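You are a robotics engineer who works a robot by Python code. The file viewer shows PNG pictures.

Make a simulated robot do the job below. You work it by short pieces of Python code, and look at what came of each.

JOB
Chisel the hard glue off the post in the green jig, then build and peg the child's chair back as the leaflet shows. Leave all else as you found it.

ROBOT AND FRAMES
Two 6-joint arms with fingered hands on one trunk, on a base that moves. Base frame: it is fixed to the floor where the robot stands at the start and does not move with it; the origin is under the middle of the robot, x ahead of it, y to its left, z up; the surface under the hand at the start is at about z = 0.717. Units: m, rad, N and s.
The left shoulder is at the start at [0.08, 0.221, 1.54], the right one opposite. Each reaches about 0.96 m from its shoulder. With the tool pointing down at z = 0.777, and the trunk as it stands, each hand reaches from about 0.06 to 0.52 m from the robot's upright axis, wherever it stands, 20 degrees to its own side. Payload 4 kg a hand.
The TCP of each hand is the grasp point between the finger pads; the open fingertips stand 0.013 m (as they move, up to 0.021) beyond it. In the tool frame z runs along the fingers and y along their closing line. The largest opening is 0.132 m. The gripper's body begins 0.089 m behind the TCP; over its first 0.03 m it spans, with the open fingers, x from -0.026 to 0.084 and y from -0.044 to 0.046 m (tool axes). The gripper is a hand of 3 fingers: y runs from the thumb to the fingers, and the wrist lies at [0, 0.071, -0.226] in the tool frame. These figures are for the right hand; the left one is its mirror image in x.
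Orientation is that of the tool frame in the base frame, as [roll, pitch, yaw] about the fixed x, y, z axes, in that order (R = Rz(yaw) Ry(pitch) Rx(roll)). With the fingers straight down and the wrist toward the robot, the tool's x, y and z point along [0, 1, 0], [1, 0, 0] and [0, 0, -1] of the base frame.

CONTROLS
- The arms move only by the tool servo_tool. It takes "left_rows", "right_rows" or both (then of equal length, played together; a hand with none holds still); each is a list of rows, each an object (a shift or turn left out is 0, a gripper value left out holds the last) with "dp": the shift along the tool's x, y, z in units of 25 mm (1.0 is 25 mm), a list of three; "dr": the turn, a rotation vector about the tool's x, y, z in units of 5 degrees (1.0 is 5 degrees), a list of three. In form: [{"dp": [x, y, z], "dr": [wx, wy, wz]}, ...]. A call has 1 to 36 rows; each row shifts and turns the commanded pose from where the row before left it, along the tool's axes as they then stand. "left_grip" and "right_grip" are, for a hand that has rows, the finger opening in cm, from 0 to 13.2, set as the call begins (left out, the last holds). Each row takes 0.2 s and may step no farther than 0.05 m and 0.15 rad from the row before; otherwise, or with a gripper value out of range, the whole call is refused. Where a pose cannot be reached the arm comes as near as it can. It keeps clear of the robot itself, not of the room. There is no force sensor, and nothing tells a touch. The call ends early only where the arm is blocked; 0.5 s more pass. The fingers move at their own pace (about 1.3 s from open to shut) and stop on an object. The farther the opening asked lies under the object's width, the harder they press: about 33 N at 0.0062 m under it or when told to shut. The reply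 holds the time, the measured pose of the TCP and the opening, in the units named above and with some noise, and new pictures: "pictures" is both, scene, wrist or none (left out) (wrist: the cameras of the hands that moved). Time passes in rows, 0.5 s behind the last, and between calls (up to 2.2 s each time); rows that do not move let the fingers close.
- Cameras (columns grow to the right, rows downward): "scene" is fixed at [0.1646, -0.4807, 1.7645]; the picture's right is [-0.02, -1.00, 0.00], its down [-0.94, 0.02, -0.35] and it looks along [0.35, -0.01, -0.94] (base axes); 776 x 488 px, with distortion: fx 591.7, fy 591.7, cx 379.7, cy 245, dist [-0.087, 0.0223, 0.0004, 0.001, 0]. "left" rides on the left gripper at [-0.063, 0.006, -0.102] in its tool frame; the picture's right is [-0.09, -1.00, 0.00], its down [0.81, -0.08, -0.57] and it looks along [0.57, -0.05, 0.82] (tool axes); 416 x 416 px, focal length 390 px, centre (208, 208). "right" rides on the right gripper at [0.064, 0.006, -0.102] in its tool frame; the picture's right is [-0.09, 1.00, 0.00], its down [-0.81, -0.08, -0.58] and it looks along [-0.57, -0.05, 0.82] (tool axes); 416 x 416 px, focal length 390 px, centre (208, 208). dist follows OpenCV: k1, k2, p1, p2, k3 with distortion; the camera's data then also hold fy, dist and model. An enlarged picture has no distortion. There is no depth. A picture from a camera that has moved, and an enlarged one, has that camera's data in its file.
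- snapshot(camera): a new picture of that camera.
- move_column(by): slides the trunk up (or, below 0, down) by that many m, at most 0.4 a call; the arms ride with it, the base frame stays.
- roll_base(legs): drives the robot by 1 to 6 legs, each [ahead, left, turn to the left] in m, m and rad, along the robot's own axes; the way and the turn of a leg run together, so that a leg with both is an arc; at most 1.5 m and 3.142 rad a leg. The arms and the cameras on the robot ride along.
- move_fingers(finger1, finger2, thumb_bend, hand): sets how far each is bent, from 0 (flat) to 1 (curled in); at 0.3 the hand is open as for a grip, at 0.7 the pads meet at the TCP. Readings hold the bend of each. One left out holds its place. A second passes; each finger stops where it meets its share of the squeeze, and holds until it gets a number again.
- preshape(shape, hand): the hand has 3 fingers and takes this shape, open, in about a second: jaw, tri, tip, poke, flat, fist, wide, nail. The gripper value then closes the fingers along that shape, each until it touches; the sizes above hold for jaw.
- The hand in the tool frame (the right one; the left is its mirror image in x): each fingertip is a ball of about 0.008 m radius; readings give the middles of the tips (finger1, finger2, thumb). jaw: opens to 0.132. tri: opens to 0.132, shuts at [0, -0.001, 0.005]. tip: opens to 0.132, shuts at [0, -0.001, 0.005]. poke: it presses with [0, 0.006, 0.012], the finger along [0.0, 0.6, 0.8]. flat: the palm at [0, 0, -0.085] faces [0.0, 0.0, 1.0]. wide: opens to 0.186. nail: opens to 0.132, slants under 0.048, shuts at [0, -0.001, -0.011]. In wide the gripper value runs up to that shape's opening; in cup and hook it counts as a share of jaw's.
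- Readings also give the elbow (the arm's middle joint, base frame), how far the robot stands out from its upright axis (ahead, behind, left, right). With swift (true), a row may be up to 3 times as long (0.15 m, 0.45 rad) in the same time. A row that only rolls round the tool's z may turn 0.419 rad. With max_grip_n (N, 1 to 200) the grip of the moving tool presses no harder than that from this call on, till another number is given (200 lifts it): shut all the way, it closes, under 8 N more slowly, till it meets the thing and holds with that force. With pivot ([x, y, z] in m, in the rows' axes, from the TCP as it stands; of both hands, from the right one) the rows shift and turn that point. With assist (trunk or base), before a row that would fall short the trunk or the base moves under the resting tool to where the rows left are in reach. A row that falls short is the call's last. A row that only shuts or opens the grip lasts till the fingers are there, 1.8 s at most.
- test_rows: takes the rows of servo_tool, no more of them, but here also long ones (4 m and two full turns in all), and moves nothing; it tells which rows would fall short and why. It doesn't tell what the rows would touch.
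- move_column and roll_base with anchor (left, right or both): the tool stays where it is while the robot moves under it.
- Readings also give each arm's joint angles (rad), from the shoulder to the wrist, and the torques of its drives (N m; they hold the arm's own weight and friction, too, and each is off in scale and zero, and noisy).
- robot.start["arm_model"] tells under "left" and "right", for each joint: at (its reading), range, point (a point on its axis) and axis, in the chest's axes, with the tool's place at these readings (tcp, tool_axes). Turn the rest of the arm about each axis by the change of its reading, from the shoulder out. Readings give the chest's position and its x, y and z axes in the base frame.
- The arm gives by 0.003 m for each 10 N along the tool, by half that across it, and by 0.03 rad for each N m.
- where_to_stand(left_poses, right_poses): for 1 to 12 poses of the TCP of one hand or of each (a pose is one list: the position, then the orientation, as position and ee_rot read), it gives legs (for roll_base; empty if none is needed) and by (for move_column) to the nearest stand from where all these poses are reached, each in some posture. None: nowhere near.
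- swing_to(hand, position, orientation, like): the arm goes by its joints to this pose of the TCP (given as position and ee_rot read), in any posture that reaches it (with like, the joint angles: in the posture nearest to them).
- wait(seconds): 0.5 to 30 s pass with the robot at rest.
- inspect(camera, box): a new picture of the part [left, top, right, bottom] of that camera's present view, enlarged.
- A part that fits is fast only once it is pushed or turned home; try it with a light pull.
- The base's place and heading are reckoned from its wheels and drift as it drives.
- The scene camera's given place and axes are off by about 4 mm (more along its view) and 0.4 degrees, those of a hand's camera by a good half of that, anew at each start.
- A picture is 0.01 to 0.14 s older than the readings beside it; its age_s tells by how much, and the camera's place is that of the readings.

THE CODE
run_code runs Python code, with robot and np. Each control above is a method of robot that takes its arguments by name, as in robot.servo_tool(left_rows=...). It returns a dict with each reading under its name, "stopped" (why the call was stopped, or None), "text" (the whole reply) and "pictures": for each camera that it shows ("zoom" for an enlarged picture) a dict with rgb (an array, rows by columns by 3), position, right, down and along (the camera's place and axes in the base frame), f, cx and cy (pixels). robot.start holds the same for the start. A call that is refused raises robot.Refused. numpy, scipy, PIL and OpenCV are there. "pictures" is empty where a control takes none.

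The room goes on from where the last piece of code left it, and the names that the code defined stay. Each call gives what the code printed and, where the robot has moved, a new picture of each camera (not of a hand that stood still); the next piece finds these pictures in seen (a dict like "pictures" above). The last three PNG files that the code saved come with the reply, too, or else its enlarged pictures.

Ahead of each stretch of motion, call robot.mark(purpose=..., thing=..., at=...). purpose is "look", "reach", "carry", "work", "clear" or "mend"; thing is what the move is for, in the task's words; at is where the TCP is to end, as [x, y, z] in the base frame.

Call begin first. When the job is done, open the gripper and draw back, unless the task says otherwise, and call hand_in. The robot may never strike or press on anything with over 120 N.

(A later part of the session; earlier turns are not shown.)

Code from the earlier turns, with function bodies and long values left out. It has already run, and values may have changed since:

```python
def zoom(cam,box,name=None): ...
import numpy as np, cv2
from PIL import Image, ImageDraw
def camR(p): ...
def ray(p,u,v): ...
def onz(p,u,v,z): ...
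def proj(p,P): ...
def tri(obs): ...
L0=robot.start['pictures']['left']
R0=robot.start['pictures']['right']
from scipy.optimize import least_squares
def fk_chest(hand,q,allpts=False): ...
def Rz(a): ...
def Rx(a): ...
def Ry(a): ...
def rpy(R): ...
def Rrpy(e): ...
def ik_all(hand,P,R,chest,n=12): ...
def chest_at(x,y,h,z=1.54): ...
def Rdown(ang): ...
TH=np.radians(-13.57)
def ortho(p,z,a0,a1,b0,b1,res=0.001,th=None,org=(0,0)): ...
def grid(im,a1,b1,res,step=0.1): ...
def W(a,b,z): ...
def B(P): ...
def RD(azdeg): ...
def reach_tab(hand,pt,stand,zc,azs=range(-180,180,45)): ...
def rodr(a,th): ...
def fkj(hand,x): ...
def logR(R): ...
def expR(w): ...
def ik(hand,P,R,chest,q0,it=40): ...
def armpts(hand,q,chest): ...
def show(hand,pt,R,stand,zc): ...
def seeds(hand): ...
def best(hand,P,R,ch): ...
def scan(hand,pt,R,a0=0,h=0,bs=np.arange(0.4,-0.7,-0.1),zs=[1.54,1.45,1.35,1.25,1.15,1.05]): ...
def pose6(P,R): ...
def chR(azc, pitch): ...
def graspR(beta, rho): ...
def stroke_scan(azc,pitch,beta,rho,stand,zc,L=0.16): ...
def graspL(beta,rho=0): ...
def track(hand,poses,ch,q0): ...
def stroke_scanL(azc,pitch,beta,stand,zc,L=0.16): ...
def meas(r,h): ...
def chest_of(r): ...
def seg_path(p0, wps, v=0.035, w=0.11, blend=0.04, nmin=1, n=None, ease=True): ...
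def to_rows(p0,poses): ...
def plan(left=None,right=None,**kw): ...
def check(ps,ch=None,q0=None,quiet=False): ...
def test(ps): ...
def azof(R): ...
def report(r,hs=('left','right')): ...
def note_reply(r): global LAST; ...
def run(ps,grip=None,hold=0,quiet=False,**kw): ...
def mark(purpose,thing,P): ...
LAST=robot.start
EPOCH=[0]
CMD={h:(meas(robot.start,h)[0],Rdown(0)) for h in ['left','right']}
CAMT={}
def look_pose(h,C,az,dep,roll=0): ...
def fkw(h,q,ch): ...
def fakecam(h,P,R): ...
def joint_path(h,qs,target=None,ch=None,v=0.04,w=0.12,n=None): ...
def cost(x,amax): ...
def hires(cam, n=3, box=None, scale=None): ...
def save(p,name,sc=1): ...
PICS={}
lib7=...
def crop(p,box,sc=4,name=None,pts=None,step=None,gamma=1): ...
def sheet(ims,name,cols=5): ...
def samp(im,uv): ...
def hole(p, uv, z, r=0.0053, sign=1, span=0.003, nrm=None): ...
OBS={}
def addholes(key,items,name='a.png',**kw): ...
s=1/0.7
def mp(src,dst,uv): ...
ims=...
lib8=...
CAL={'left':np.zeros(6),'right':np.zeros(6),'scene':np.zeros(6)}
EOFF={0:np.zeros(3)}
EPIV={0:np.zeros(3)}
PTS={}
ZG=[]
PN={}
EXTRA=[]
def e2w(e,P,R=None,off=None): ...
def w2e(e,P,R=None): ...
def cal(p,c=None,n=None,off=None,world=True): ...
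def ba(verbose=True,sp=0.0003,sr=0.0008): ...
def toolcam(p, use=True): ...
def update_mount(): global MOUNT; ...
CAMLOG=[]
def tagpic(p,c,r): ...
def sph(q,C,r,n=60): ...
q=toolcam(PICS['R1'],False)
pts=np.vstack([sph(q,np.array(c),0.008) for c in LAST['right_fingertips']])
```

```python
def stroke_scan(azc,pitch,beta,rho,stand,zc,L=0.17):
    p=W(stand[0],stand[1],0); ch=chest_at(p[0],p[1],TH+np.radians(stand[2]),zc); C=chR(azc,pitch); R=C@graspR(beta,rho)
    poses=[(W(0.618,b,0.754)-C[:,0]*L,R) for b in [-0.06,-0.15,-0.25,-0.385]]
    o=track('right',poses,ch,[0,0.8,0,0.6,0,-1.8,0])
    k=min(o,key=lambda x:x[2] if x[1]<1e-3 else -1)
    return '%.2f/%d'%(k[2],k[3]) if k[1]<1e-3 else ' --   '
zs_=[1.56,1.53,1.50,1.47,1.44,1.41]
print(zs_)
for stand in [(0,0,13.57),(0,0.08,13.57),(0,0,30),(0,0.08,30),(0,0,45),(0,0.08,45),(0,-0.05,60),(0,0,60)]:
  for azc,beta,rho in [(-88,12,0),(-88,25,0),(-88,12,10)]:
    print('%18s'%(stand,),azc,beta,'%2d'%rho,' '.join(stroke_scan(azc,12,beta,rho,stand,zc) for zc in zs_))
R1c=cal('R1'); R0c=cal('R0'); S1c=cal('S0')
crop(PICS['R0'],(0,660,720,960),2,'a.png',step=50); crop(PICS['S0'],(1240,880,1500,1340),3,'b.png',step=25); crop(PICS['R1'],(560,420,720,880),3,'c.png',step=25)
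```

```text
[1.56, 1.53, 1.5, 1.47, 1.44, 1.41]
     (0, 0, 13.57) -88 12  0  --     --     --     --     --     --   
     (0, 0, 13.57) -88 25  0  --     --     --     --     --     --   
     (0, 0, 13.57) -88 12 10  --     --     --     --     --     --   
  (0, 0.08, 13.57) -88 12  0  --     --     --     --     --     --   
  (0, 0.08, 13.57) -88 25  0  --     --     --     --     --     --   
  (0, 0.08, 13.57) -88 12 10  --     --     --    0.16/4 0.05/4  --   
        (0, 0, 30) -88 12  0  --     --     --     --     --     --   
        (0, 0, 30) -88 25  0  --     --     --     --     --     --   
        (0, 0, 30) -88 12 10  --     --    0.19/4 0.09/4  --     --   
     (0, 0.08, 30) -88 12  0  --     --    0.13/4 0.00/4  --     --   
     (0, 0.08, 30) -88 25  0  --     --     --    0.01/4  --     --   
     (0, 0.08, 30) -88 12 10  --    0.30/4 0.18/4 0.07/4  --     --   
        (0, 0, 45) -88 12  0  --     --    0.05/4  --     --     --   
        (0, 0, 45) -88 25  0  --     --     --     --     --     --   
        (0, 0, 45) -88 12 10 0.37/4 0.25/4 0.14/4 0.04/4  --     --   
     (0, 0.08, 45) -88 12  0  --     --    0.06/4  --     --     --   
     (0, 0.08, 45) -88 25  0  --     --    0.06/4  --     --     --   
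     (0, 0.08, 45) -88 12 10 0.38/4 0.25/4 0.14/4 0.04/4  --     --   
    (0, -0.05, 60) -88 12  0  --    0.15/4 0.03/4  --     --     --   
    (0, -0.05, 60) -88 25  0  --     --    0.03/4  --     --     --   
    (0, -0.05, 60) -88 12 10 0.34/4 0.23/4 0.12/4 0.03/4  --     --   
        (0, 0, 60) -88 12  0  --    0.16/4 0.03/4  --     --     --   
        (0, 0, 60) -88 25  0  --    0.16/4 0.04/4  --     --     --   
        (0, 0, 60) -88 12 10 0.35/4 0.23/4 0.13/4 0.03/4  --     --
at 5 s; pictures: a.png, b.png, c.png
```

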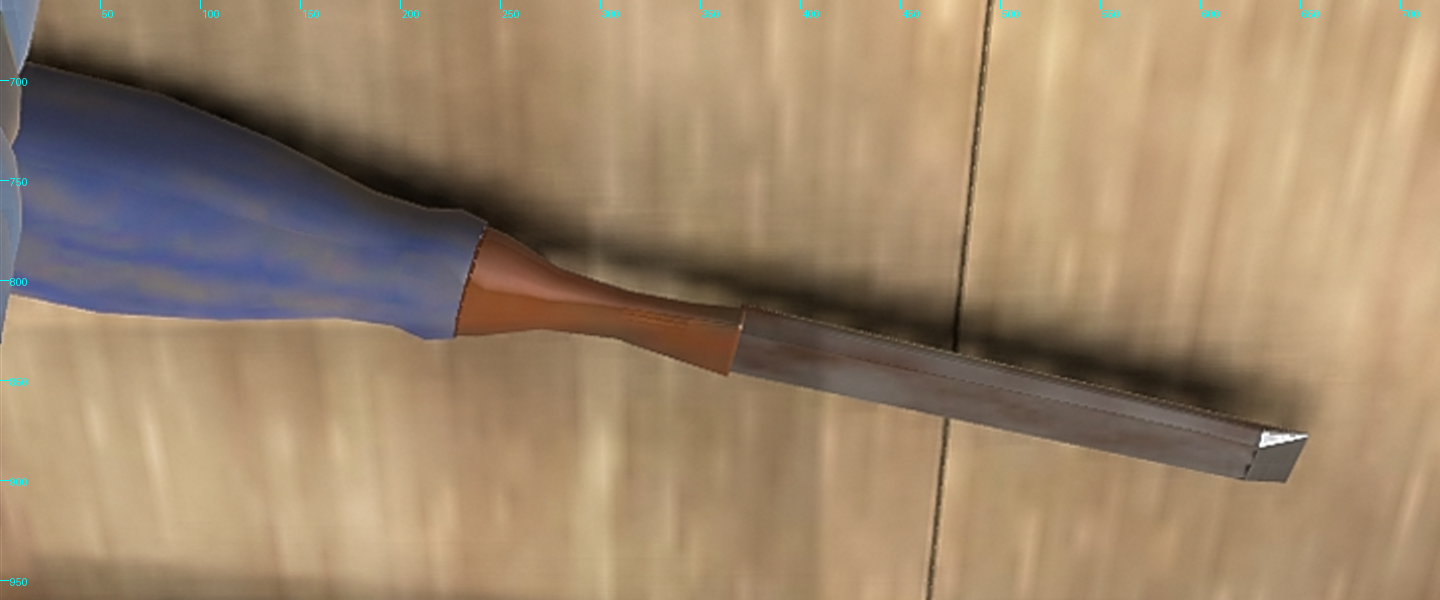

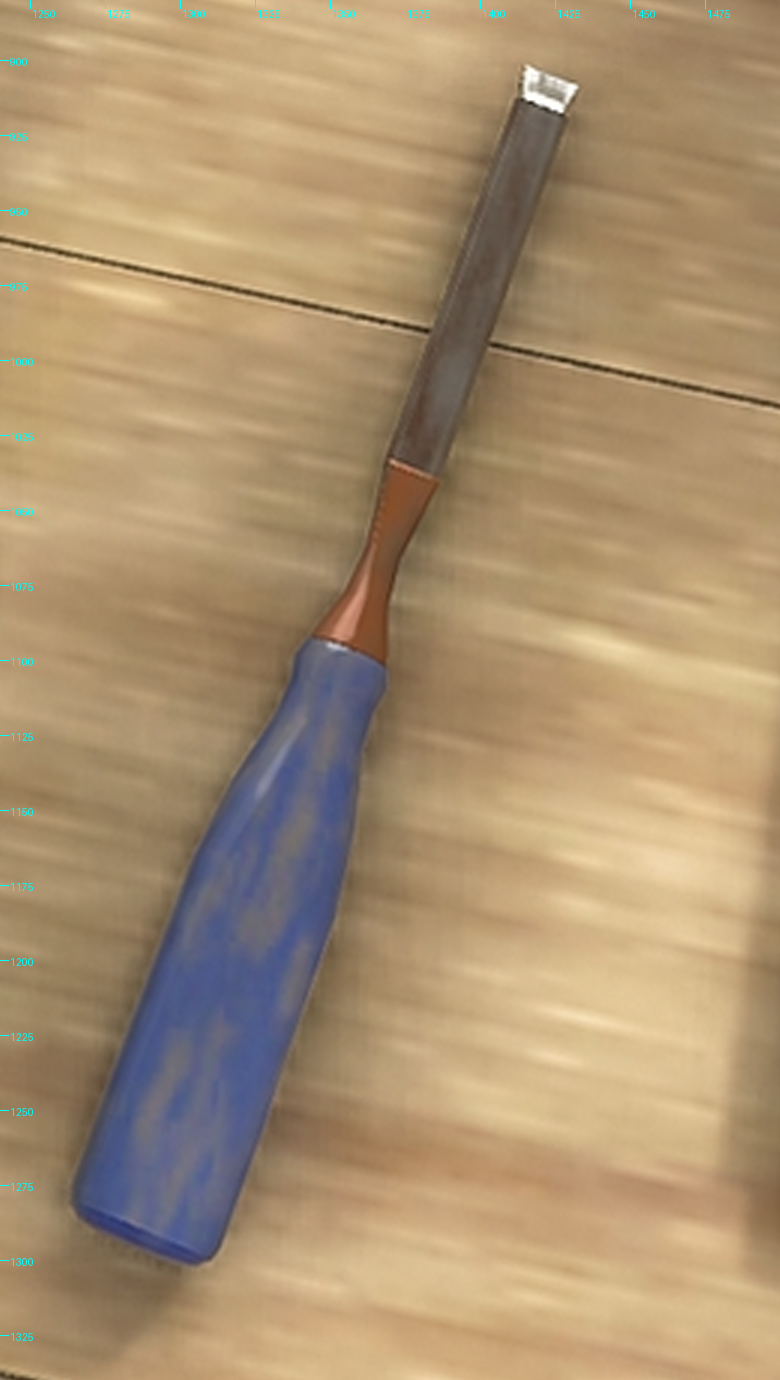

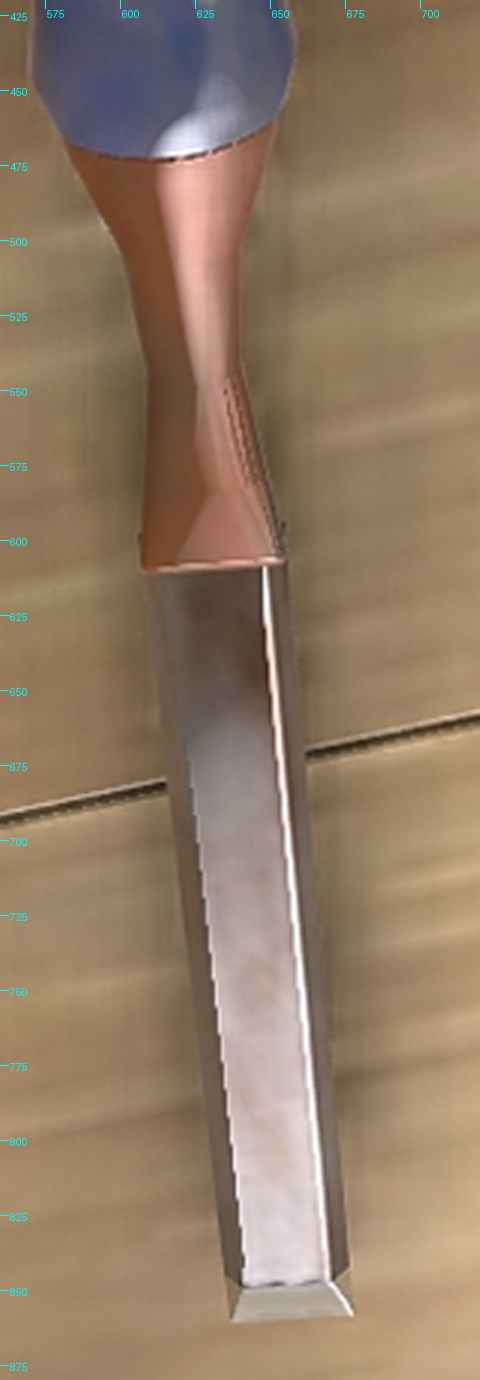

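```python
OBS[('R0','eL')]=np.array([654,877.]);OBS[('R0','eR')]=np.array([642.5,900.5])
OBS[('R1','eL')]=np.array([678,858.]);OBS[('R1','eR')]=np.array([636.5,860])
OBS[('S1','eL')]=np.array([1414.3,901.3]);OBS[('S1','eR')]=np.array([1433,908.5])
OBS[('R0','fL')]=np.array([371.5,822.5]);OBS[('R0','fR')]=np.array([363.5,847.5])
OBS[('R1','fL')]=np.array([652,607.]);OBS[('R1','fR')]=np.array([608,610.])
print(PICS['S0']['cx'],PICS['S1']['cx'])
crop(PICS['R0'],(300,330,1236,680),1.7,'a.png',step=50)
ba()
```

```text
1128.2735691922355 1128.2735691922355
cost 3.7
left [0.23 1.08 2.  ] [-0.044  0.077 -0.166] +- [2.02 1.98 1.84] [0.214 0.217 0.206]
right [ 0.71 -0.02  0.06] [0.01  0.005 0.012] +- [0.83 1.81 1.71] [0.168 0.132 0.109]
scene [1.1  0.76 2.6 ] [-0.158  0.046 -0.078] +- [3.31 3.42 3.52] [0.188 0.167 0.11 ]
L0 max res mm 0.02 p2a [ 0.03 -0.01  0.01] [ 0.005  0.009 -0.004]
L1 max res mm 0.01 p2a [-0.03  0.03  0.02] [-0.007 -0.006 -0.002]
R0 max res mm 0.06 fL [ 0.01 -0.06  0.11] [ 0.016  0.008 -0.001]
R1 max res mm 0.07 eL [-0.    0.06 -0.11] [-0.015 -0.008  0.002]
S1 max res mm 0.38 eL
      c1 [0.8478 0.3999 0.74  ] [104.3  93.  141.4]
      c2 [0.8528 0.6657 0.74  ] [251.   12.6 141.4]
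      eL [ 0.5705 -0.5545  0.7186] [0.6 0.6 3. ]
      eR [ 0.5687 -0.5666  0.7181] [0.6 0.6 3. ]
      fL [ 0.4805 -0.5398  0.7219] [0.7 0.6 3. ]
      fR [ 0.4783 -0.5503  0.7224] [0.7 0.6 3. ]
      m1 [0.8481 0.3053 0.7209] [3.3 3.6 3.2]
      m2 [0.8444 0.0536 0.7209] [2.7 2.4 3.2]
      n1 [0.7724 0.2034 0.7209] [2.7 3.1 3.2]
      n2 [ 0.7711 -0.0484  0.7209] [2.1 2.  3.2]
     p1a [ 0.6281 -0.0975  0.7494] [1.6 1.9 3.3]
     p1b [ 0.6284 -0.1987  0.7494] [1.4 1.4 3.3]
     p1c [ 0.6284 -0.2256  0.7494] [1.4 1.3 3.3]
     p1d [ 0.6288 -0.3466  0.7494] [1.1 1.  3.3]
     p1t [0.6345 0.1567 0.7332] [4.  3.6 7.4]
     p2a [0.3987 0.5779 0.7359] [2.9 2.5 2.8]
     p2b [0.3981 0.6794 0.7359] [3.2 2.4 2.8]
     p2c [0.3979 0.7064 0.7359] [3.2 2.5 2.8]
     p2d [0.3971 0.8275 0.7359] [3.7 2.7 2.8]
     p2t [0.4053 0.3254 0.724 ] [2.1 3.6 2.9]
      w1 [ 0.6145 -0.6571  0.7209] [0.8 0.9 3.2]
      w2 [ 0.6144 -0.6839  0.7209] [0.8 1.  3.2]
      w3 [ 0.3623 -0.6571  0.7209] [1.2 0.9 3.2]
      w4 [ 0.3622 -0.684   0.7209] [1.3 0.9 3.2]
at 5 s; pictures: a.png
```

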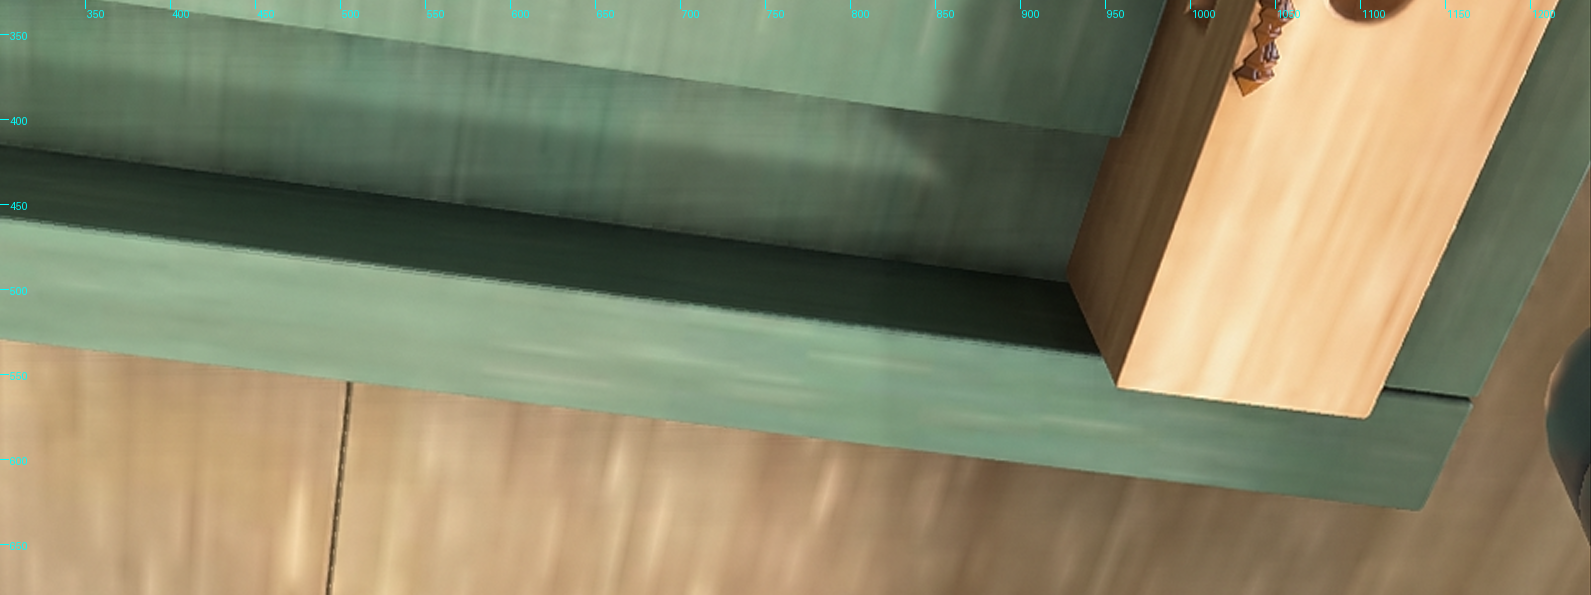

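```python
for n,a,b in [('pTN',(957.3,557),(1134,392)),('pTF',(1104,575.5),(1151.5,298)),('plat',(958.5,410),(1059,406)),('fenO',(1135.5,630),(1217,268))]:
    OBS[('R0',n)]=np.array(a,float); OBS[('S1post',n)]=np.array(b,float)
ims=addholes('S1post',[('p1a',(275,181),0.75),('p1b',(554,238),0.75),('p1c',(629,254),0.75),('p1d',(970,324),0.75)])
def tipcon(h,X,du,dv,sc,sd=(0.0005,0.0006,0.001)):
    # the tool point X shows du, dv (m, camera axes) off its nominal place, at scale sc
    def f(g,C):
        t,Rc=MOUNT[h]; c=C[h]; x0=Rc.T@(np.array(X)-t); x1=expR(c[3:]).T@(x0-c[:3])
        return np.array([(x1[0]/x1[2]-x0[0]/x0[2])*x0[2]-du,(x1[1]/x1[2]-x0[1]/x0[2])*x0[2]-dv,x1[2]-x0[2]/sc])/np.array(sd)
    return f
EXTRA[:]=[tipcon('right',[0,0,0.005],0.0012,0.0003,0.998,sd=(0.0008,0.0008,0.0012))]
ZG[1]+=['pTN','pTF']
ba()
R0c,R1c,S0c=cal('R0'),cal('R1'),cal('S1')
def on_plane(p,uv,P0,n):
    o,d=ray(p,*uv); return o+d*((P0-o)@n)/(d@n)
# post bottom below the top corner
for z in [0.71,0.713,0.716,0.719]: print(z,proj(R0c,np.r_[PTS['pTN'][:2],z]))
# bench seam in R0 and R1
for z in [0.70,0.703,0.706,0.709]:
    print(z,[B(onz(R0c,*uv,z))[0].round(4) for uv in [(495,662),(465,958)]],[B(onz(R1c,*uv,z))[0].round(4) for uv in [(335,741),(880,625)]],[B(onz(S0c,*uv,z))[0].round(4) for uv in [(1241,959.5),(1499,1014.5)]])
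for uv in [(1265,1283),(1313,1298),(1284,1215),(1338,1222),(1306,1163),(1352,1180)]: print(uv,B(onz(S0c,*uv,0.717)))
for uv in [(481,2),(659,2),(505,180),(668,200),(571,440),(659,437)]: print(uv,B(onz(R1c,*uv,0.717)))
```

```text
S1post p1a [274.4 181.1] r 5.46 e 0.04
S1post p1b [554.  238.4] r 5.47 e 0.05
S1post p1c [629.  253.8] r 5.50 e 0.04
S1post p1d [969.8 323.8] r 5.48 e 0.05
cost 8.8
left [0.63 1.56 1.95] [-0.068  0.102 -0.156] +- [2.   1.86 1.82] [0.208 0.218 0.204]
right [-0.15 -0.29 -0.18] [-0.029  0.073 -0.064] +- [0.67 0.8  0.94] [0.163 0.118 0.101]
scene [1.53 1.01 1.34] [-0.146  0.021 -0.113] +- [3.12 3.38 2.81] [0.184 0.163 0.102]
L0 max res mm 0.01 p2a [0.03 0.01 0.02] [ 0.002  0.008 -0.004]
L1 max res mm 0.01 p2a [-0.02  0.02  0.02] [-0.005 -0.004 -0.001]
R0 max res mm 0.07 fL [0.08 0.01 0.17] [ 0.013  0.015 -0.   ]
R1 max res mm 0.08 eL [ 0.05 -0.   -0.16] [-0.015 -0.005 -0.002]
S1 max res mm 0.44 eL
S1post max res mm 0.43 pTN
      c1 [0.8476 0.4011 0.74  ] [104.3  93.1 141.4]
      c2 [0.8521 0.6665 0.74  ] [250.9  12.7 141.4]
      eL [ 0.5704 -0.5548  0.7186] [0.6 0.6 1.6]
      eR [ 0.5686 -0.5668  0.7181] [0.6 0.6 1.6]
      fL [ 0.4803 -0.5402  0.7218] [0.6 0.5 1.5]
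      fR [ 0.4781 -0.5507  0.7224] [0.6 0.5 1.5]
    fenO [ 0.671  -0.4259  0.7396] [0.8 0.7 1.5]
      m1 [0.8479 0.3063 0.7209] [2.7 2.9 1.8]
      m2 [0.8443 0.0543 0.7209] [2.2 1.9 1.8]
      n1 [0.7721 0.2042 0.7209] [2.2 2.5 1.8]
      n2 [ 0.7711 -0.048   0.7209] [1.7 1.5 1.8]
     p1a [ 0.6281 -0.0971  0.7486] [1.1 1.3 1.5]
     p1b [ 0.6284 -0.1984  0.7486] [1.  1.  1.5]
     p1c [ 0.6285 -0.2254  0.7486] [0.9 0.9 1.5]
     p1d [ 0.6287 -0.3467  0.7486] [0.8 0.7 1.5]
     p1t [0.6336 0.1566 0.7347] [3.9 3.5 7.2]
     p2a [0.3979 0.5784 0.7363] [2.8 2.2 2.6]
     p2b [0.3972 0.6799 0.7363] [3.1 2.3 2.6]
     p2c [0.397  0.7069 0.7363] [3.2 2.3 2.6]
     p2d [0.3963 0.8279 0.7363] [3.6 2.6 2.6]
     p2t [0.4044 0.3259 0.7243] [2.1 3.3 2.9]
     pTF [ 0.6517 -0.4063  0.7486] [0.8 0.7 1.5]
     pTN [ 0.6163 -0.4065  0.7485] [0.7 0.7 1.5]
    plat [ 0.615  -0.3817  0.7222] [0.7 0.7 1.7]
      w1 [ 0.6145 -0.6574  0.7209] [0.7 0.8 1.8]
      w2 [ 0.6145 -0.6842  0.7209] [0.7 0.9 1.8]
      w3 [ 0.3621 -0.6576  0.7209] [0.9 0.9 1.8]
      w4 [ 0.3621 -0.6845  0.721 ] [1.  0.9 1.8]
0.71 [921.8332 478.2366]
0.713 [924.3308 483.786 ]
0.716 [926.8702 489.4281]
0.719 [929.4523 495.1653]
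0.7 [np.float64(0.5119), np.float64(0.5125)] [np.float64(0.517), np.float64(0.5166)] [np.float64(0.5136), np.float64(0.5142)]
0.703 [np.float64(0.512), np.float64(0.5126)] [np.float64(0.5147), np.float64(0.5143)] [np.float64(0.513), np.float64(0.5135)]
0.706 [np.float64(0.512), np.float64(0.5127)] [np.float64(0.5124), np.float64(0.512)] [np.float64(0.5123), np.float64(0.5128)]
0.709 [np.float64(0.5121), np.float64(0.5127)] [np.float64(0.5101), np.float64(0.5098)] [np.float64(0.5116), np.float64(0.5122)]
(1265, 1283) [ 0.321  -0.5042  0.717 ]
(1313, 1298) [ 0.3188 -0.5337  0.717 ]
(1284, 1215) [ 0.3618 -0.5081  0.717 ]
(1338, 1222) [ 0.3648 -0.5407  0.717 ]
(1306, 1163) [ 0.3947 -0.5157  0.717 ]
(1352, 1180) [ 0.3908 -0.5448  0.717 ]
(481, 2) [ 0.346  -0.5386  0.717 ]
(659, 2) [ 0.3543 -0.5074  0.717 ]
(505, 180) [ 0.3768 -0.5442  0.717 ]
(668, 200) [ 0.3888 -0.514   0.717 ]
(571, 440) [ 0.4345 -0.5475  0.717 ]
(659, 437) [ 0.4389 -0.5282  0.717 ]
at 5 s; pictures: none, as the robot has not moved
```

```python
Cch=chR(-9.55,0); Etip=W(0.5695,-0.5608,0.7183)
Rg=Cch@graspR(10,0); ball=Etip-Cch[:,0]*0.19; ball[2]=0.7178
Pg=ball-Rg[:,2]*0.0045
print(B(Pg))
ps=plan(right=[(Pg-Rg[:,2]*0.04,Rg),(Pg,Rg)],v=0.025,blend=0.02); check(ps)
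mark('reach','chisel',Pg)
r=run(ps,grip={'right':5.0},pictures='wrist')
PICS['R2']=hires('right',3); save(PICS['R2'],'a.png')
```

```text
[ 0.3814 -0.5291  0.7222]
right rows 7 err 0.0000 margin (0.77, 0, 4) dq 0.13 elbow z 1.17 q [ 1.09  0.13  0.82 -0.91 -0.55 -1.49]
right B [ 0.3791 -0.5301  0.7223] az 80.6 err mm [-2.3 -0.9  0.1] deg [-0.19  0.06  0.13] w 0.0494 q [ 1.1   0.11  0.85 -0.9  -0.55 -1.51]
t 7.3 stopped None chest z 1.5394 base [-0.0012, 0.0001, -0.001]
at 7 s; pictures: scene, right, a.png
```

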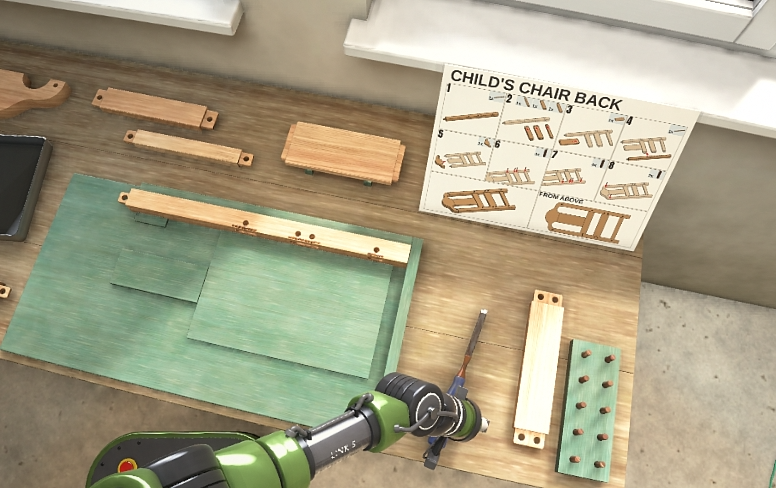

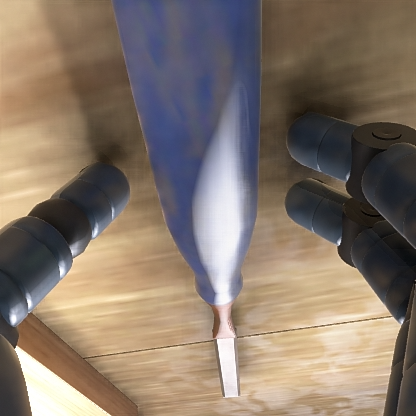

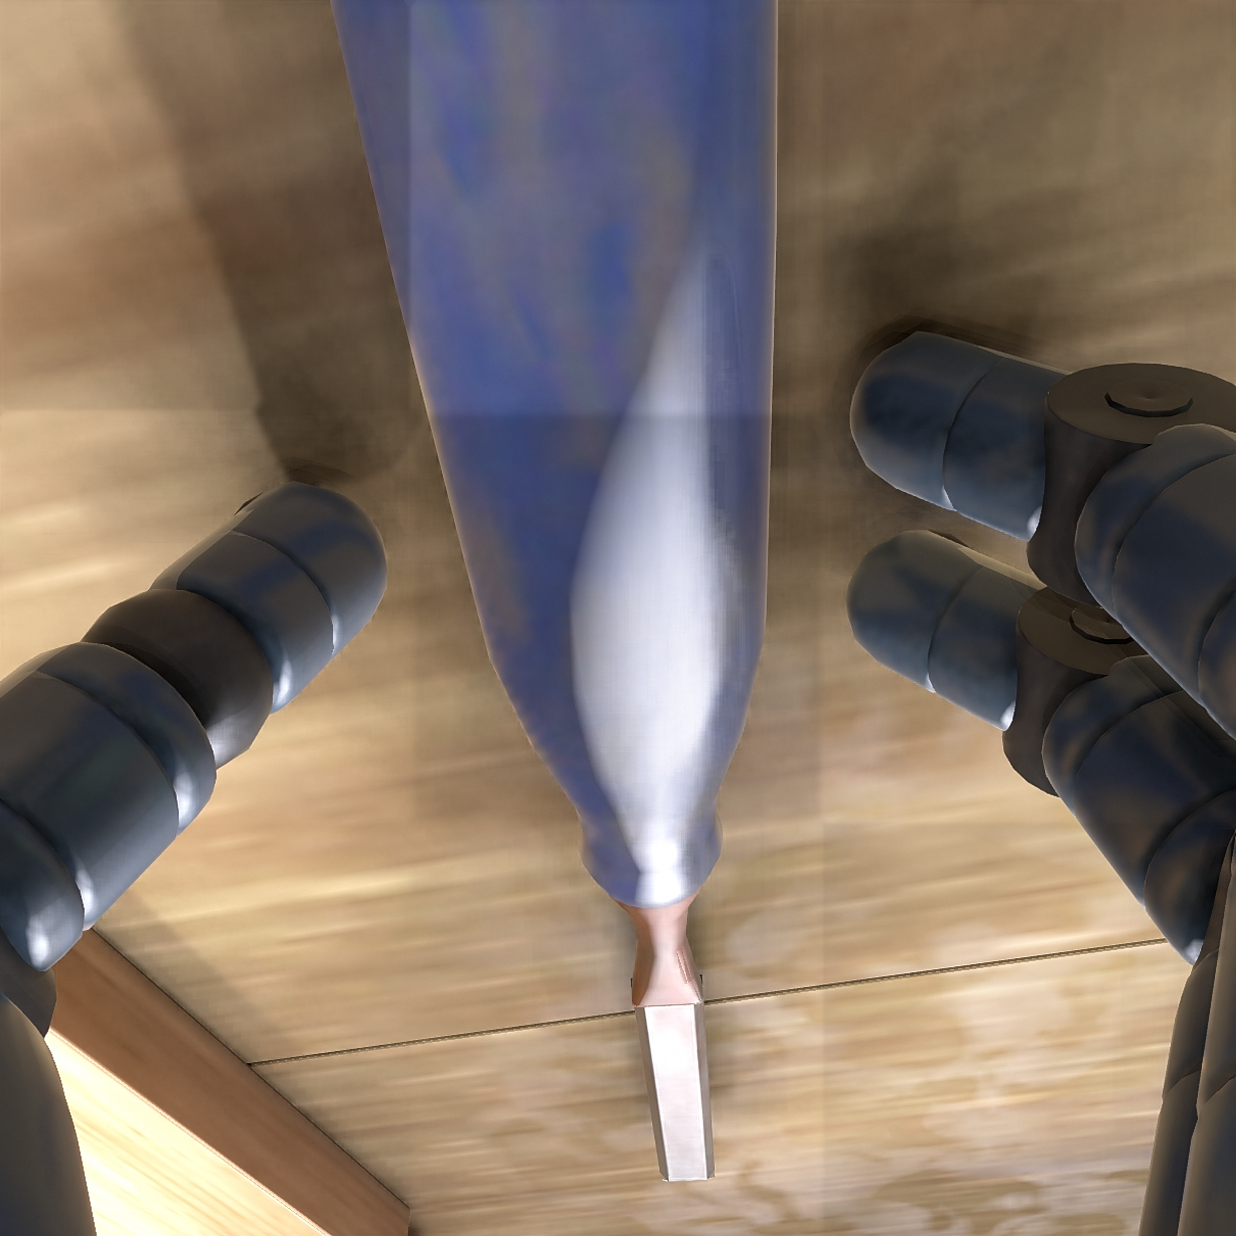

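```python
def grip(h,cm,rows=1,**kw):
    return run({h:[CMD[h]]*rows},grip={h:cm},**kw)
r=grip('right',0.0,pictures='wrist')
print(r['right_fingertips'],r['right_bend'])
PICS['R3']=hires('right',3)
sheet([crop(PICS[k],(600,960,780,1220),4,step=20) for k in ['R2','R3']],'a.png')
sheet([crop(PICS['R0'],(600,855,670,915),10,step=10),crop(PICS['R1'],(620,825,690,885),10,step=10)],'b.png')
```

```text
right B [ 0.3789 -0.5302  0.7219] az 80.6 err mm [-2.5 -1.1 -0.3] deg [-0.19  0.06  0.13] w 0.0254 q [ 1.09  0.12  0.84 -0.91 -0.55 -1.5 ]
t 8.9 stopped None chest z 1.5394 base [-0.0012, 0.0001, -0.001]
[[0.0117, 0.0214, 0.0052], [-0.0117, 0.0212, 0.0047], [0.0006, -0.0185, 0.003]] [0.62, 0.62, 0.63]
at 9 s; pictures: scene, right, a.png, b.png
```

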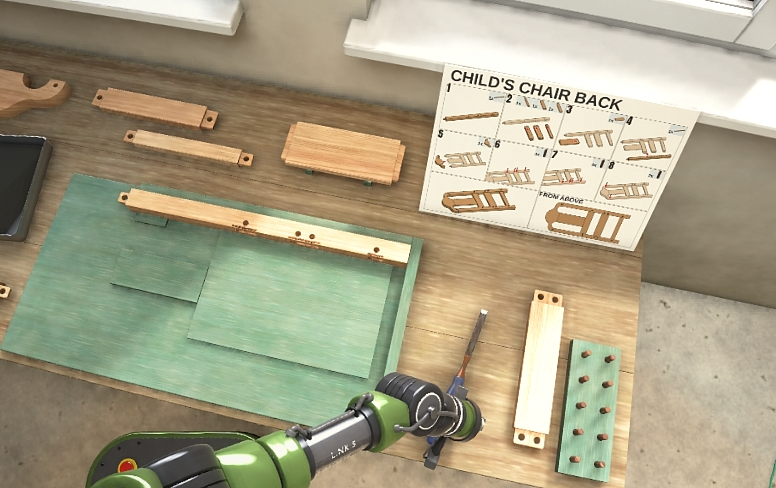

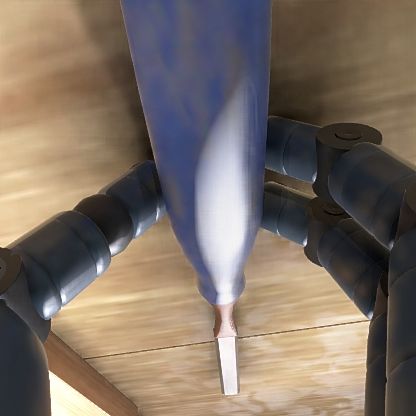

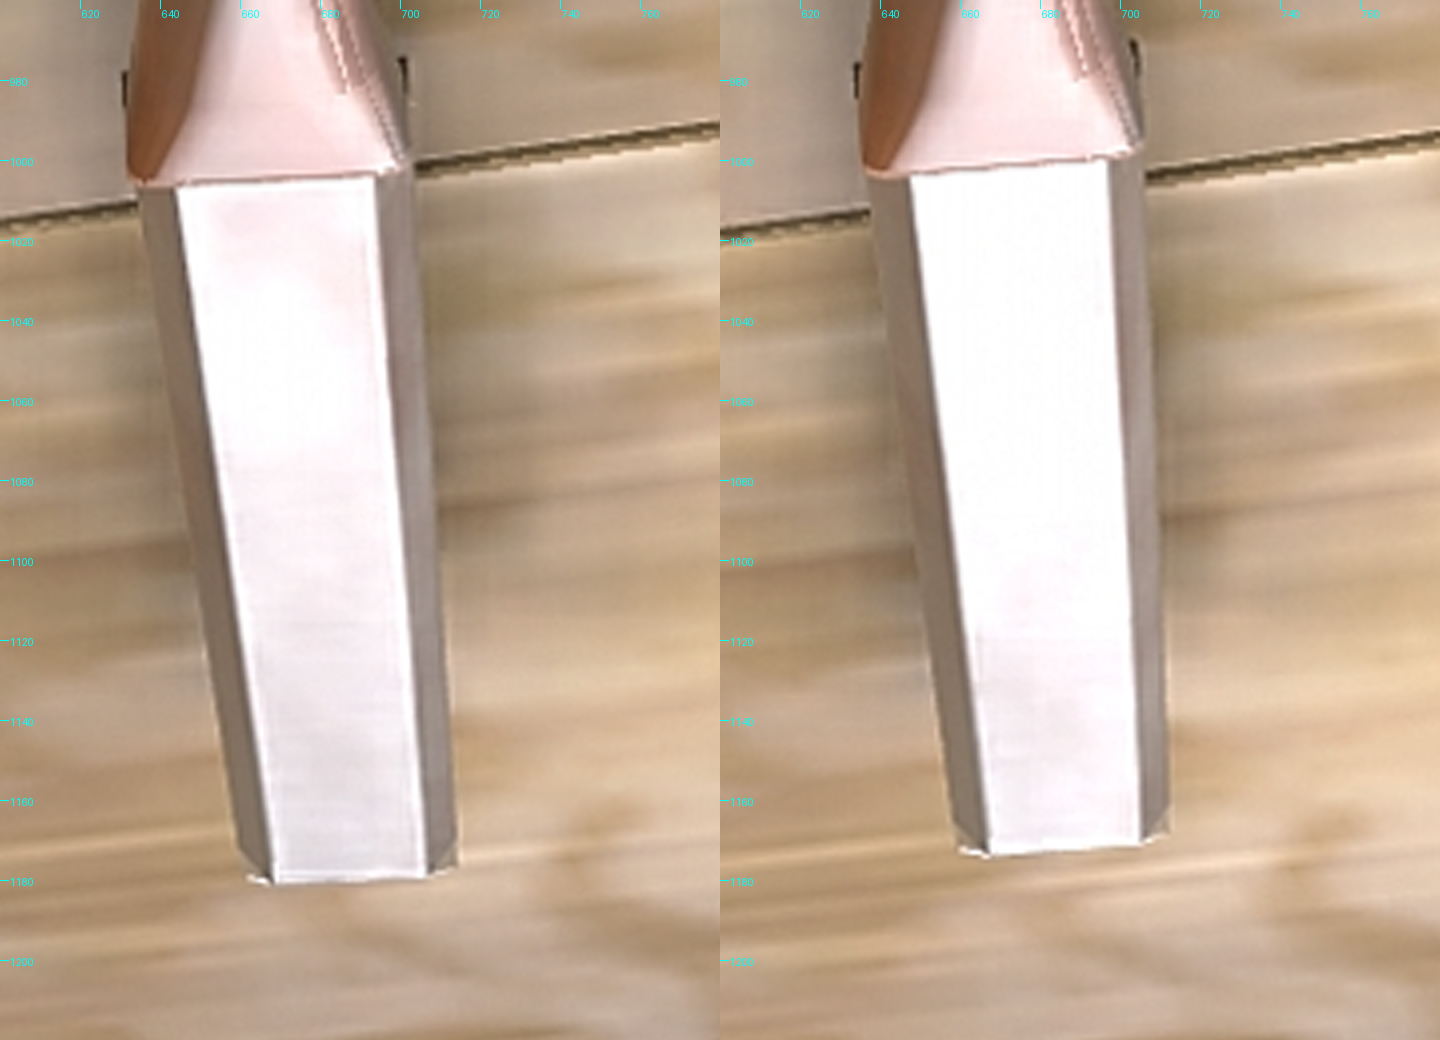

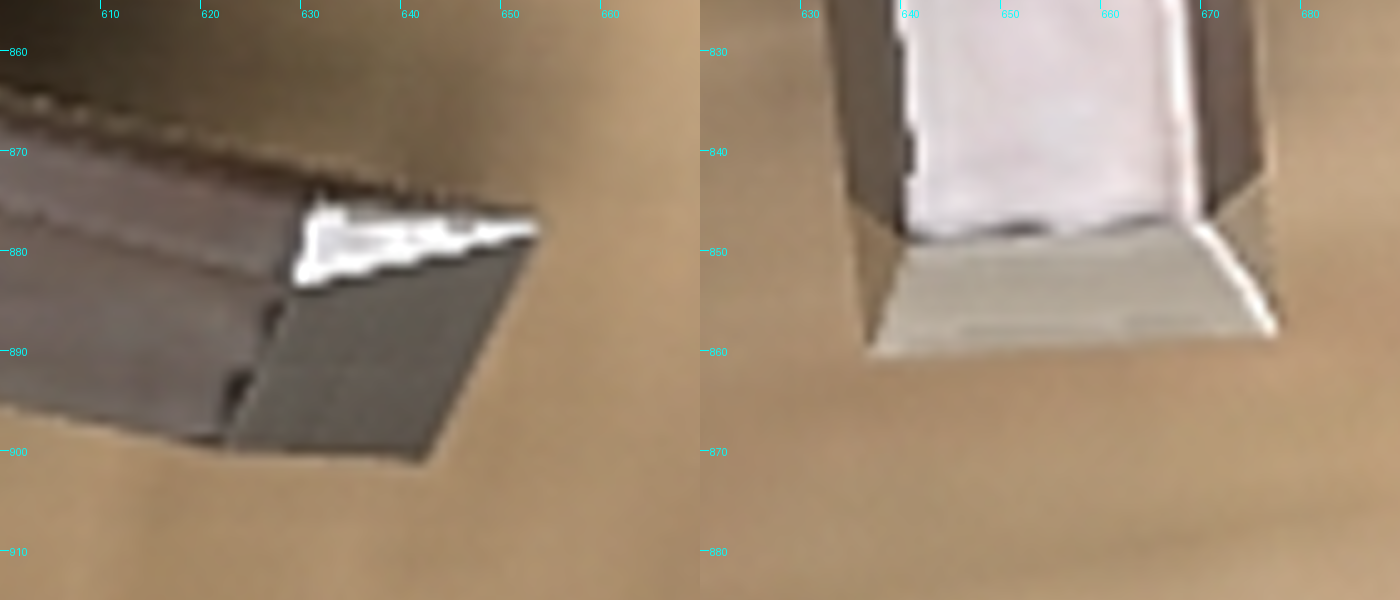

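```python
for n,uv in dict(eL=(714.5,1176.5),eR=(662,1179.5),bL=(706.5,1179),bR=(668.5,1180.7)).items(): OBS[('R2',n)]=np.array(uv)
for n,uv in dict(eL=(677.7,858.3),eR=(636.5,860.6),bL=(669.8,847.5),bR=(640.8,849)).items(): OBS[('R1',n)]=np.array(uv)
for n,uv in dict(eL=(654.3,877.6),eR=(642.8,901.4),bL=(629.3,884),bR=(621.8,899.6)).items(): OBS[('R0',n)]=np.array(uv)
ba(False); update_mount()
for n in ['eL','eR','bL','bR','fL','fR','p1d','pTN']: print(n,B(PTS[n]))
def toolpose(p):
    # tool pose (world) that goes with a calibrated hand picture
    q=cal(p) if isinstance(p,str) else cal(p); tc=toolcam(q); R=camR(q)@camR(tc).T; return q['position']-R@tc['position'],R
P2,R2_=toolpose('R2'); print(B(P2),B(PICS['R2']['meas'][0]))
CH={n:R2_.T@(PTS[n]-P2) for n in ['eL','eR','bL','bR','fL','fR']}; print(CH)
def chisel_fit(p,bL,bR):
    # turns the chisel about the grip so that the bevel's corners fall on the pixels
    tc=toolcam(p); c=np.array([0,0,0.004])
    def T(x,X): return (X-c)@expR([0,x[0],x[1]]).T+c
    s=least_squares(lambda x:np.r_[proj(tc,T(x,CH['bL']))-bL,proj(tc,T(x,CH['bR']))-bR],[0,0],x_scale=.01)
    return T(s.x,(CH['eL']+CH['eR'])/2),np.degrees(s.x),s.fun
print(chisel_fit(PICS['R3'],(705.3,1171.5),(667.5,1173.7)))
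S1c=cal('S1')
for z in [0.15,0.25,0.35]:
    X=np.array([onz(S1c,u/0.7,v/0.7,z) for u,v in [(190,990),(197,950),(222,912),(255,890),(290,881),(400,878)]]); print(z,X[:,:2].round(3).tolist(),np.hypot(X[:,0],X[:,1]).round(3))
def stroke_scan(azc,pitch,stand,zc,L=0.193):
    p=W(stand[0],stand[1],0); ch=chest_at(p[0],p[1],TH+np.radians(stand[2]),zc); C=chR(azc,pitch); R=C@graspR(10,0)
    poses=[(W(0.62,b,0.753)-C[:,0]*L,R) for b in [-0.06,-0.15,-0.25,-0.375]]
    o=track('right',poses,ch,[0,0.8,0,0.6,0,-1.8,0])
    k=min(o,key=lambda x:x[2] if x[1]<1e-3 else -1)
    return '%.2f/%d'%(k[2],k[3]) if k[1]<1e-3 else ' --   '
zs_=[1.56,1.54,1.52,1.50,1.48]; print(zs_)
for stand in [(0,0.08,35),(0,0.13,35),(0,0.05,45),(0,0.1,45),(0,0.0,55),(0,0.05,55),(0,0.1,55),(0.03,0.1,45)]:
  for azc,pitch in [(-88,12),(-85,12),(-85,20)]:
    print('%18s'%(stand,),azc,pitch,' '.join(stroke_scan(azc,pitch,stand,zc) for zc in zs_))
```

```text
cost 11.5
left [0.58 1.57 1.97] [-0.07   0.098 -0.157] +- [1.98 1.82 1.82] [0.206 0.217 0.205]
right [-0.32 -0.42 -0.31] [-0.026  0.09  -0.04 ] +- [0.63 0.79 0.94] [0.14  0.113 0.099]
scene [1.03 1.41 1.23] [-0.125  0.043 -0.104] +- [3.07 3.39 2.57] [0.185 0.161 0.101]
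left 2 [ -64.71    6.45 -102.44] [0.31 0.32 0.01] [0.02  0.092 0.024]
right 4 [  62.65    7.97 -102.28] [0.98 0.2  0.32] [0.016 0.056 0.085]
eL [ 0.5705 -0.5549  0.7183]
eR [ 0.5685 -0.5667  0.7183]
bL [ 0.5623 -0.5555  0.7215]
bR [ 0.5611 -0.5636  0.7213]
fL [ 0.4802 -0.5401  0.7216]
fR [ 0.478  -0.5507  0.7221]
p1d [ 0.6288 -0.3466  0.7482]
pTN [ 0.6164 -0.4065  0.7482]
[ 0.3799 -0.5302  0.7223] [ 0.3791 -0.5301  0.7223]
{'eL': array([-0.1885,  0.0067,  0.0373]), 'eR': array([-0.1884, -0.0052,  0.0373]), 'bL': array([-0.1812,  0.0048,  0.0328]), 'bR': array([-0.1812, -0.0034,  0.033 ]), 'fL': array([-0.0989,  0.0065,  0.0182]), 'fR': array([-0.0985, -0.0042,  0.0176])}
(array([-0.1882,  0.0006,  0.0389]), array([0.4741, 0.042 ]), array([-0.0418,  0.5861,  0.0562, -0.5865]))
0.15 [[0.116, 0.285], [0.164, 0.283], [0.21, 0.258], [0.237, 0.219], [0.247, 0.174], [0.248, 0.029]] [0.308 0.327 0.333 0.322 0.302 0.25 ]
0.25 [[0.119, 0.237], [0.164, 0.236], [0.207, 0.212], [0.232, 0.175], [0.242, 0.133], [0.243, -0.002]] [0.266 0.287 0.297 0.291 0.276 0.243]
0.35 [[0.122, 0.19], [0.164, 0.188], [0.204, 0.166], [0.228, 0.132], [0.237, 0.093], [0.238, -0.034]] [0.226 0.25  0.263 0.263 0.254 0.24 ]
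[1.56, 1.54, 1.52, 1.5, 1.48]
     (0, 0.08, 35) -88 12  --     --     --    0.08/4 0.00/4
     (0, 0.08, 35) -85 12  --     --    0.15/4 0.06/4  --   
     (0, 0.08, 35) -85 20  --    0.14/4 0.05/4  --     --   
     (0, 0.13, 35) -88 12  --     --     --    0.09/4 0.01/4
     (0, 0.13, 35) -85 12  --     --    0.16/4 0.07/4  --   
     (0, 0.13, 35) -85 20  --     --    0.05/4  --     --   
     (0, 0.05, 45) -88 12  --     --    0.13/4 0.04/4  --   
     (0, 0.05, 45) -85 12  --    0.20/4 0.11/4 0.03/4  --   
     (0, 0.05, 45) -85 20 0.19/4 0.09/4 0.01/4  --     --   
      (0, 0.1, 45) -88 12  --     --    0.13/4 0.05/4  --   
      (0, 0.1, 45) -85 12  --    0.03/2 0.11/4 0.03/4  --   
      (0, 0.1, 45) -85 20  --    0.09/4 0.01/4  --     --   
      (0, 0.0, 55) -88 12  --    0.19/4 0.10/4 0.02/4  --   
      (0, 0.0, 55) -85 12  --    0.17/4 0.08/4 0.01/4  --   
      (0, 0.0, 55) -85 20 0.15/4 0.06/4  --     --     --   
     (0, 0.05, 55) -88 12  --    0.20/4 0.10/4 0.03/4  --   
     (0, 0.05, 55) -85 12  --    0.17/4 0.09/4 0.01/4  --   
     (0, 0.05, 55) -85 20 0.15/4 0.07/4  --     --     --   
      (0, 0.1, 55) -88 12  --     --    0.10/4 0.02/4  --   
      (0, 0.1, 55) -85 12  --     --    0.08/4 0.01/4  --   
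      (0, 0.1, 55) -85 20  --     --     --     --     --   
   (0.03, 0.1, 45) -88 12  --    0.16/4 0.08/4 0.00/4  --   
   (0.03, 0.1, 45) -85 12 0.23/4 0.14/4 0.06/4  --     --   
   (0.03, 0.1, 45) -85 20 0.12/4 0.04/4  --     --     --
at 9 s; pictures: none, as the robot has not moved
```

```python
lib9 = r'''
def base_now():
    x,y,h=LAST['robot x, y, heading']; return np.array([x,y,0.]),h
def base_B():
    P,h=base_now(); Pw,Rw=e2w(EPOCH[0],P,Rz(h)); b=B(Pw); return round(b[0],4),round(b[1],4),round(float(np.degrees(np.arctan2(Rw[1,0],Rw[0,0])-TH)),2)
def leg_between(P0,h0,P1,h1):
    th=h1-h0; d=(Rz(h0).T@(P1-P0))[:2]
    V=np.eye(2) if abs(th)<1e-6 else np.array([[np.sin(th),-(1-np.cos(th))],[1-np.cos(th),np.sin(th)]])/th
    v=np.linalg.solve(V,d); return [float(v[0]),float(v[1]),float(th)]
def drive(*stands,**kw):
    P0,h0=base_now(); legs=[]; P,h=P0,h0; e=EPOCH[0]
    for a,b,hd in stands:
        P1=w2e(e,W(a,b,0)); h1=TH+np.radians(hd)-EOFF[e][2]; legs.append(leg_between(P,h,P1,h1)); P,h=P1,h1
    z0=LAST['chest position'][2]
    r=robot.roll_base(legs=legs,**kw)
    x,y,h1=r['robot x, y, heading']; P1=np.array([x,y,0.]); Q=Rz(h1-h0)
    EPOCH[0]=e+1; EPIV[e+1]=P1; EOFF[e+1]=np.r_[(e2w(e,P1)-P1)[:2],EOFF[e][2]]
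    note_reply(r)
    for hh in CMD:
        if kw.get('anchor') in (hh,'both'): continue
        CMD[hh]=(P1+Q@(CMD[hh][0]-P0),Q@CMD[hh][1])
    print('legs',np.round(legs,3).tolist(),'base',base_B()); report(r)
    if r['stopped']: print(r['text'])
    return r
def column(by,**kw):
    z0=LAST['chest position'][2]; r=robot.move_column(by=float(by),**kw); note_reply(r)
    for hh in CMD:
        if kw.get('anchor') in (hh,'both'): continue
        CMD[hh]=(CMD[hh][0]+np.array([0,0,r['chest position'][2]-z0]),CMD[hh][1])
    report(r); return r
def E(P,R): return w2e(EPOCH[0],P,R)
'''
open('/workdir/lib9.py','w').write(lib9); exec(lib9)
CHISEL_PICK=(Pg.copy(),Rg.copy())
P,R=CMD['right']
ps=plan(right=[(P+[0,0,0.04],R),(W(0.42,-0.50,0.84),Rz(np.radians(-25))@R)],v=0.03); check(ps)
mark('carry','chisel',W(0.6,0.13,0.82))
r=run(ps,pictures='wrist')
r=drive((0.0,0.05,50))
```

```text
right rows 7 err 0.0000 margin (0.74, 4, 6) dq 0.15 elbow z 1.17 q [ 0.88  0.02  1.35 -0.73 -1.27 -1.35]
right B [ 0.4189 -0.4991  0.8418] az 55.7 err mm [-1.1  0.9  1.8] deg [-0.17  0.01  0.22] w 0.0254 q [ 0.88  0.01  1.37 -0.73 -1.26 -1.36]
t 10.8 stopped None chest z 1.5394 base [-0.0012, 0.0001, -0.001]
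legs [[0.028, 0.043, 0.637]] base (np.float64(0.0013), np.float64(0.0508), 51.61)
left B [-0.1383  0.6164  1.0746] az 10.9 err mm [-4.2 -3.8  0.1] deg [ 0.06  0.06 -0.09] w 0.132 q [ 0.84 -0.18  2.25 -0.19 -1.8  -1.42]
right B [ 0.6364 -0.0833  0.8414] az 93.8 err mm [-4.8 -0.7  1.4] deg [-0.02 -0.09  0.3 ] w 0.0254 q [ 0.88  0.01  1.37 -0.73 -1.26 -1.36]
t 13.1 stopped None chest z 1.5403 base [0.0132, 0.0491, 0.664]
at 13 s; pictures: scene, right, left
```

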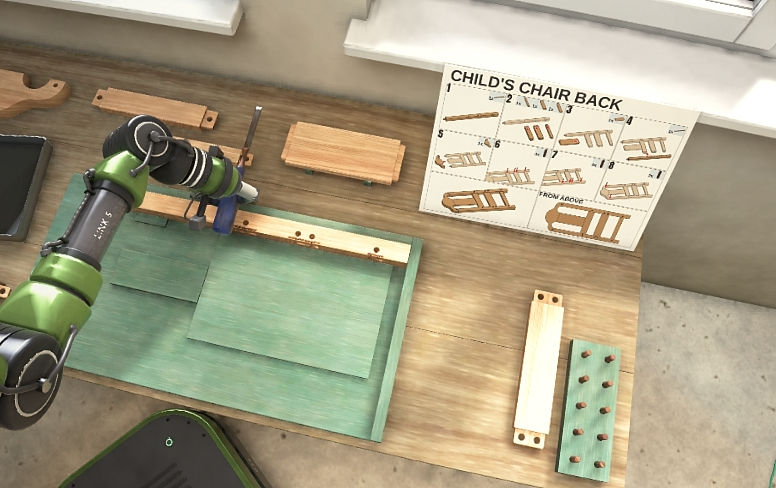

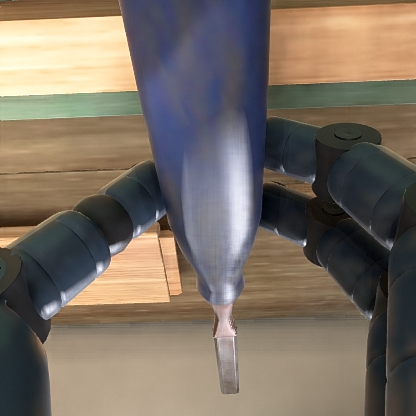

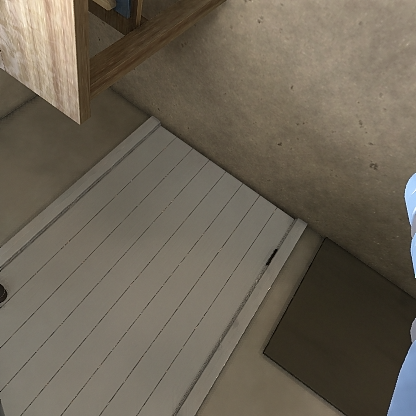

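```python
print(r['text'])
for c in CAMLOG:
    P,R=c['meas']; print(c['cam'],c['t'],(R.T@(c['position']-P)*1000).round(2),np.degrees(logR(CAMT[c['cam']][1].T@R.T@camR(c))).round(3),c.get('age_s'))
z=zoom('left',[0,0,240,140]); save((255*(z['rgb']/255.)**0.6).astype(np.uint8),'a.png',2)
```

```text
t: 13.1
left_position: [0.0102, 0.6316, 1.0746]
left_ee_rot: [2.574, -0.288, 1.703]
left_width: 0.132
left_shape: jaw
left_bend: [0.3, 0.3, 0.3]
left_fingertips: [[-0.0125, 0.0734, 0.005], [0.0119, 0.0744, 0.006], [0.0003, -0.0752, 0.0046]]
left_joint angles: [0.84, -0.182, 0.0, 2.25, -0.188, -1.805, -1.421]
left_joint torques: [-0.33, 4.91, -0.04, 9.7, 0.11, 0.94, -0.13]
left_elbow: [-0.0658, 0.2429, 1.1668]
right_position: [0.5991, -0.2303, 0.8414]
right_ee_rot: [3.142, 0.176, 2.972]
right_width: 0.0254
right_shape: jaw
right_bend: [0.62, 0.63, 0.63]
right_fingertips: [[0.0117, 0.0214, 0.0052], [-0.0117, 0.0212, 0.0047], [0.0006, -0.0185, 0.003]]
right_joint angles: [0.881, 0.009, 0.0, 1.372, -0.731, -1.264, -1.365]
right_joint torques: [-0.38, 10.13, 0.3, 7.85, -0.54, 0.0, 0.2]
right_elbow: [0.2527, -0.0863, 1.1669]
trunk travel left (down, up): [-0.793, 0.047]
robot x, y, heading: [0.0132, 0.0491, 0.664]
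stands out: [0.43, 0.29, 0.515, 0.629]
chest position: [0.013, 0.0475, 1.5403]
chest axes: [[0.7866, 0.6174, -0.0009], [-0.6174, 0.7866, 0.0008], [0.0012, 0.0, 1.0]]
right 7.3 [  61.89    8.05 -101.98] [-0.043  0.144 -0.158] 0.028
right 7.3 [  61.89    8.05 -101.98] [-0.043  0.144 -0.158] None
right 8.9 [  61.73    8.22 -102.06] [-0.009  0.129 -0.168] 0.044
right 8.9 [  61.73    8.22 -102.06] [-0.009  0.129 -0.168] None
right 10.8 [  64.54    6.63 -101.28] [-0.005  0.118 -0.083] 0.026
at 13 s; pictures: a.png
```

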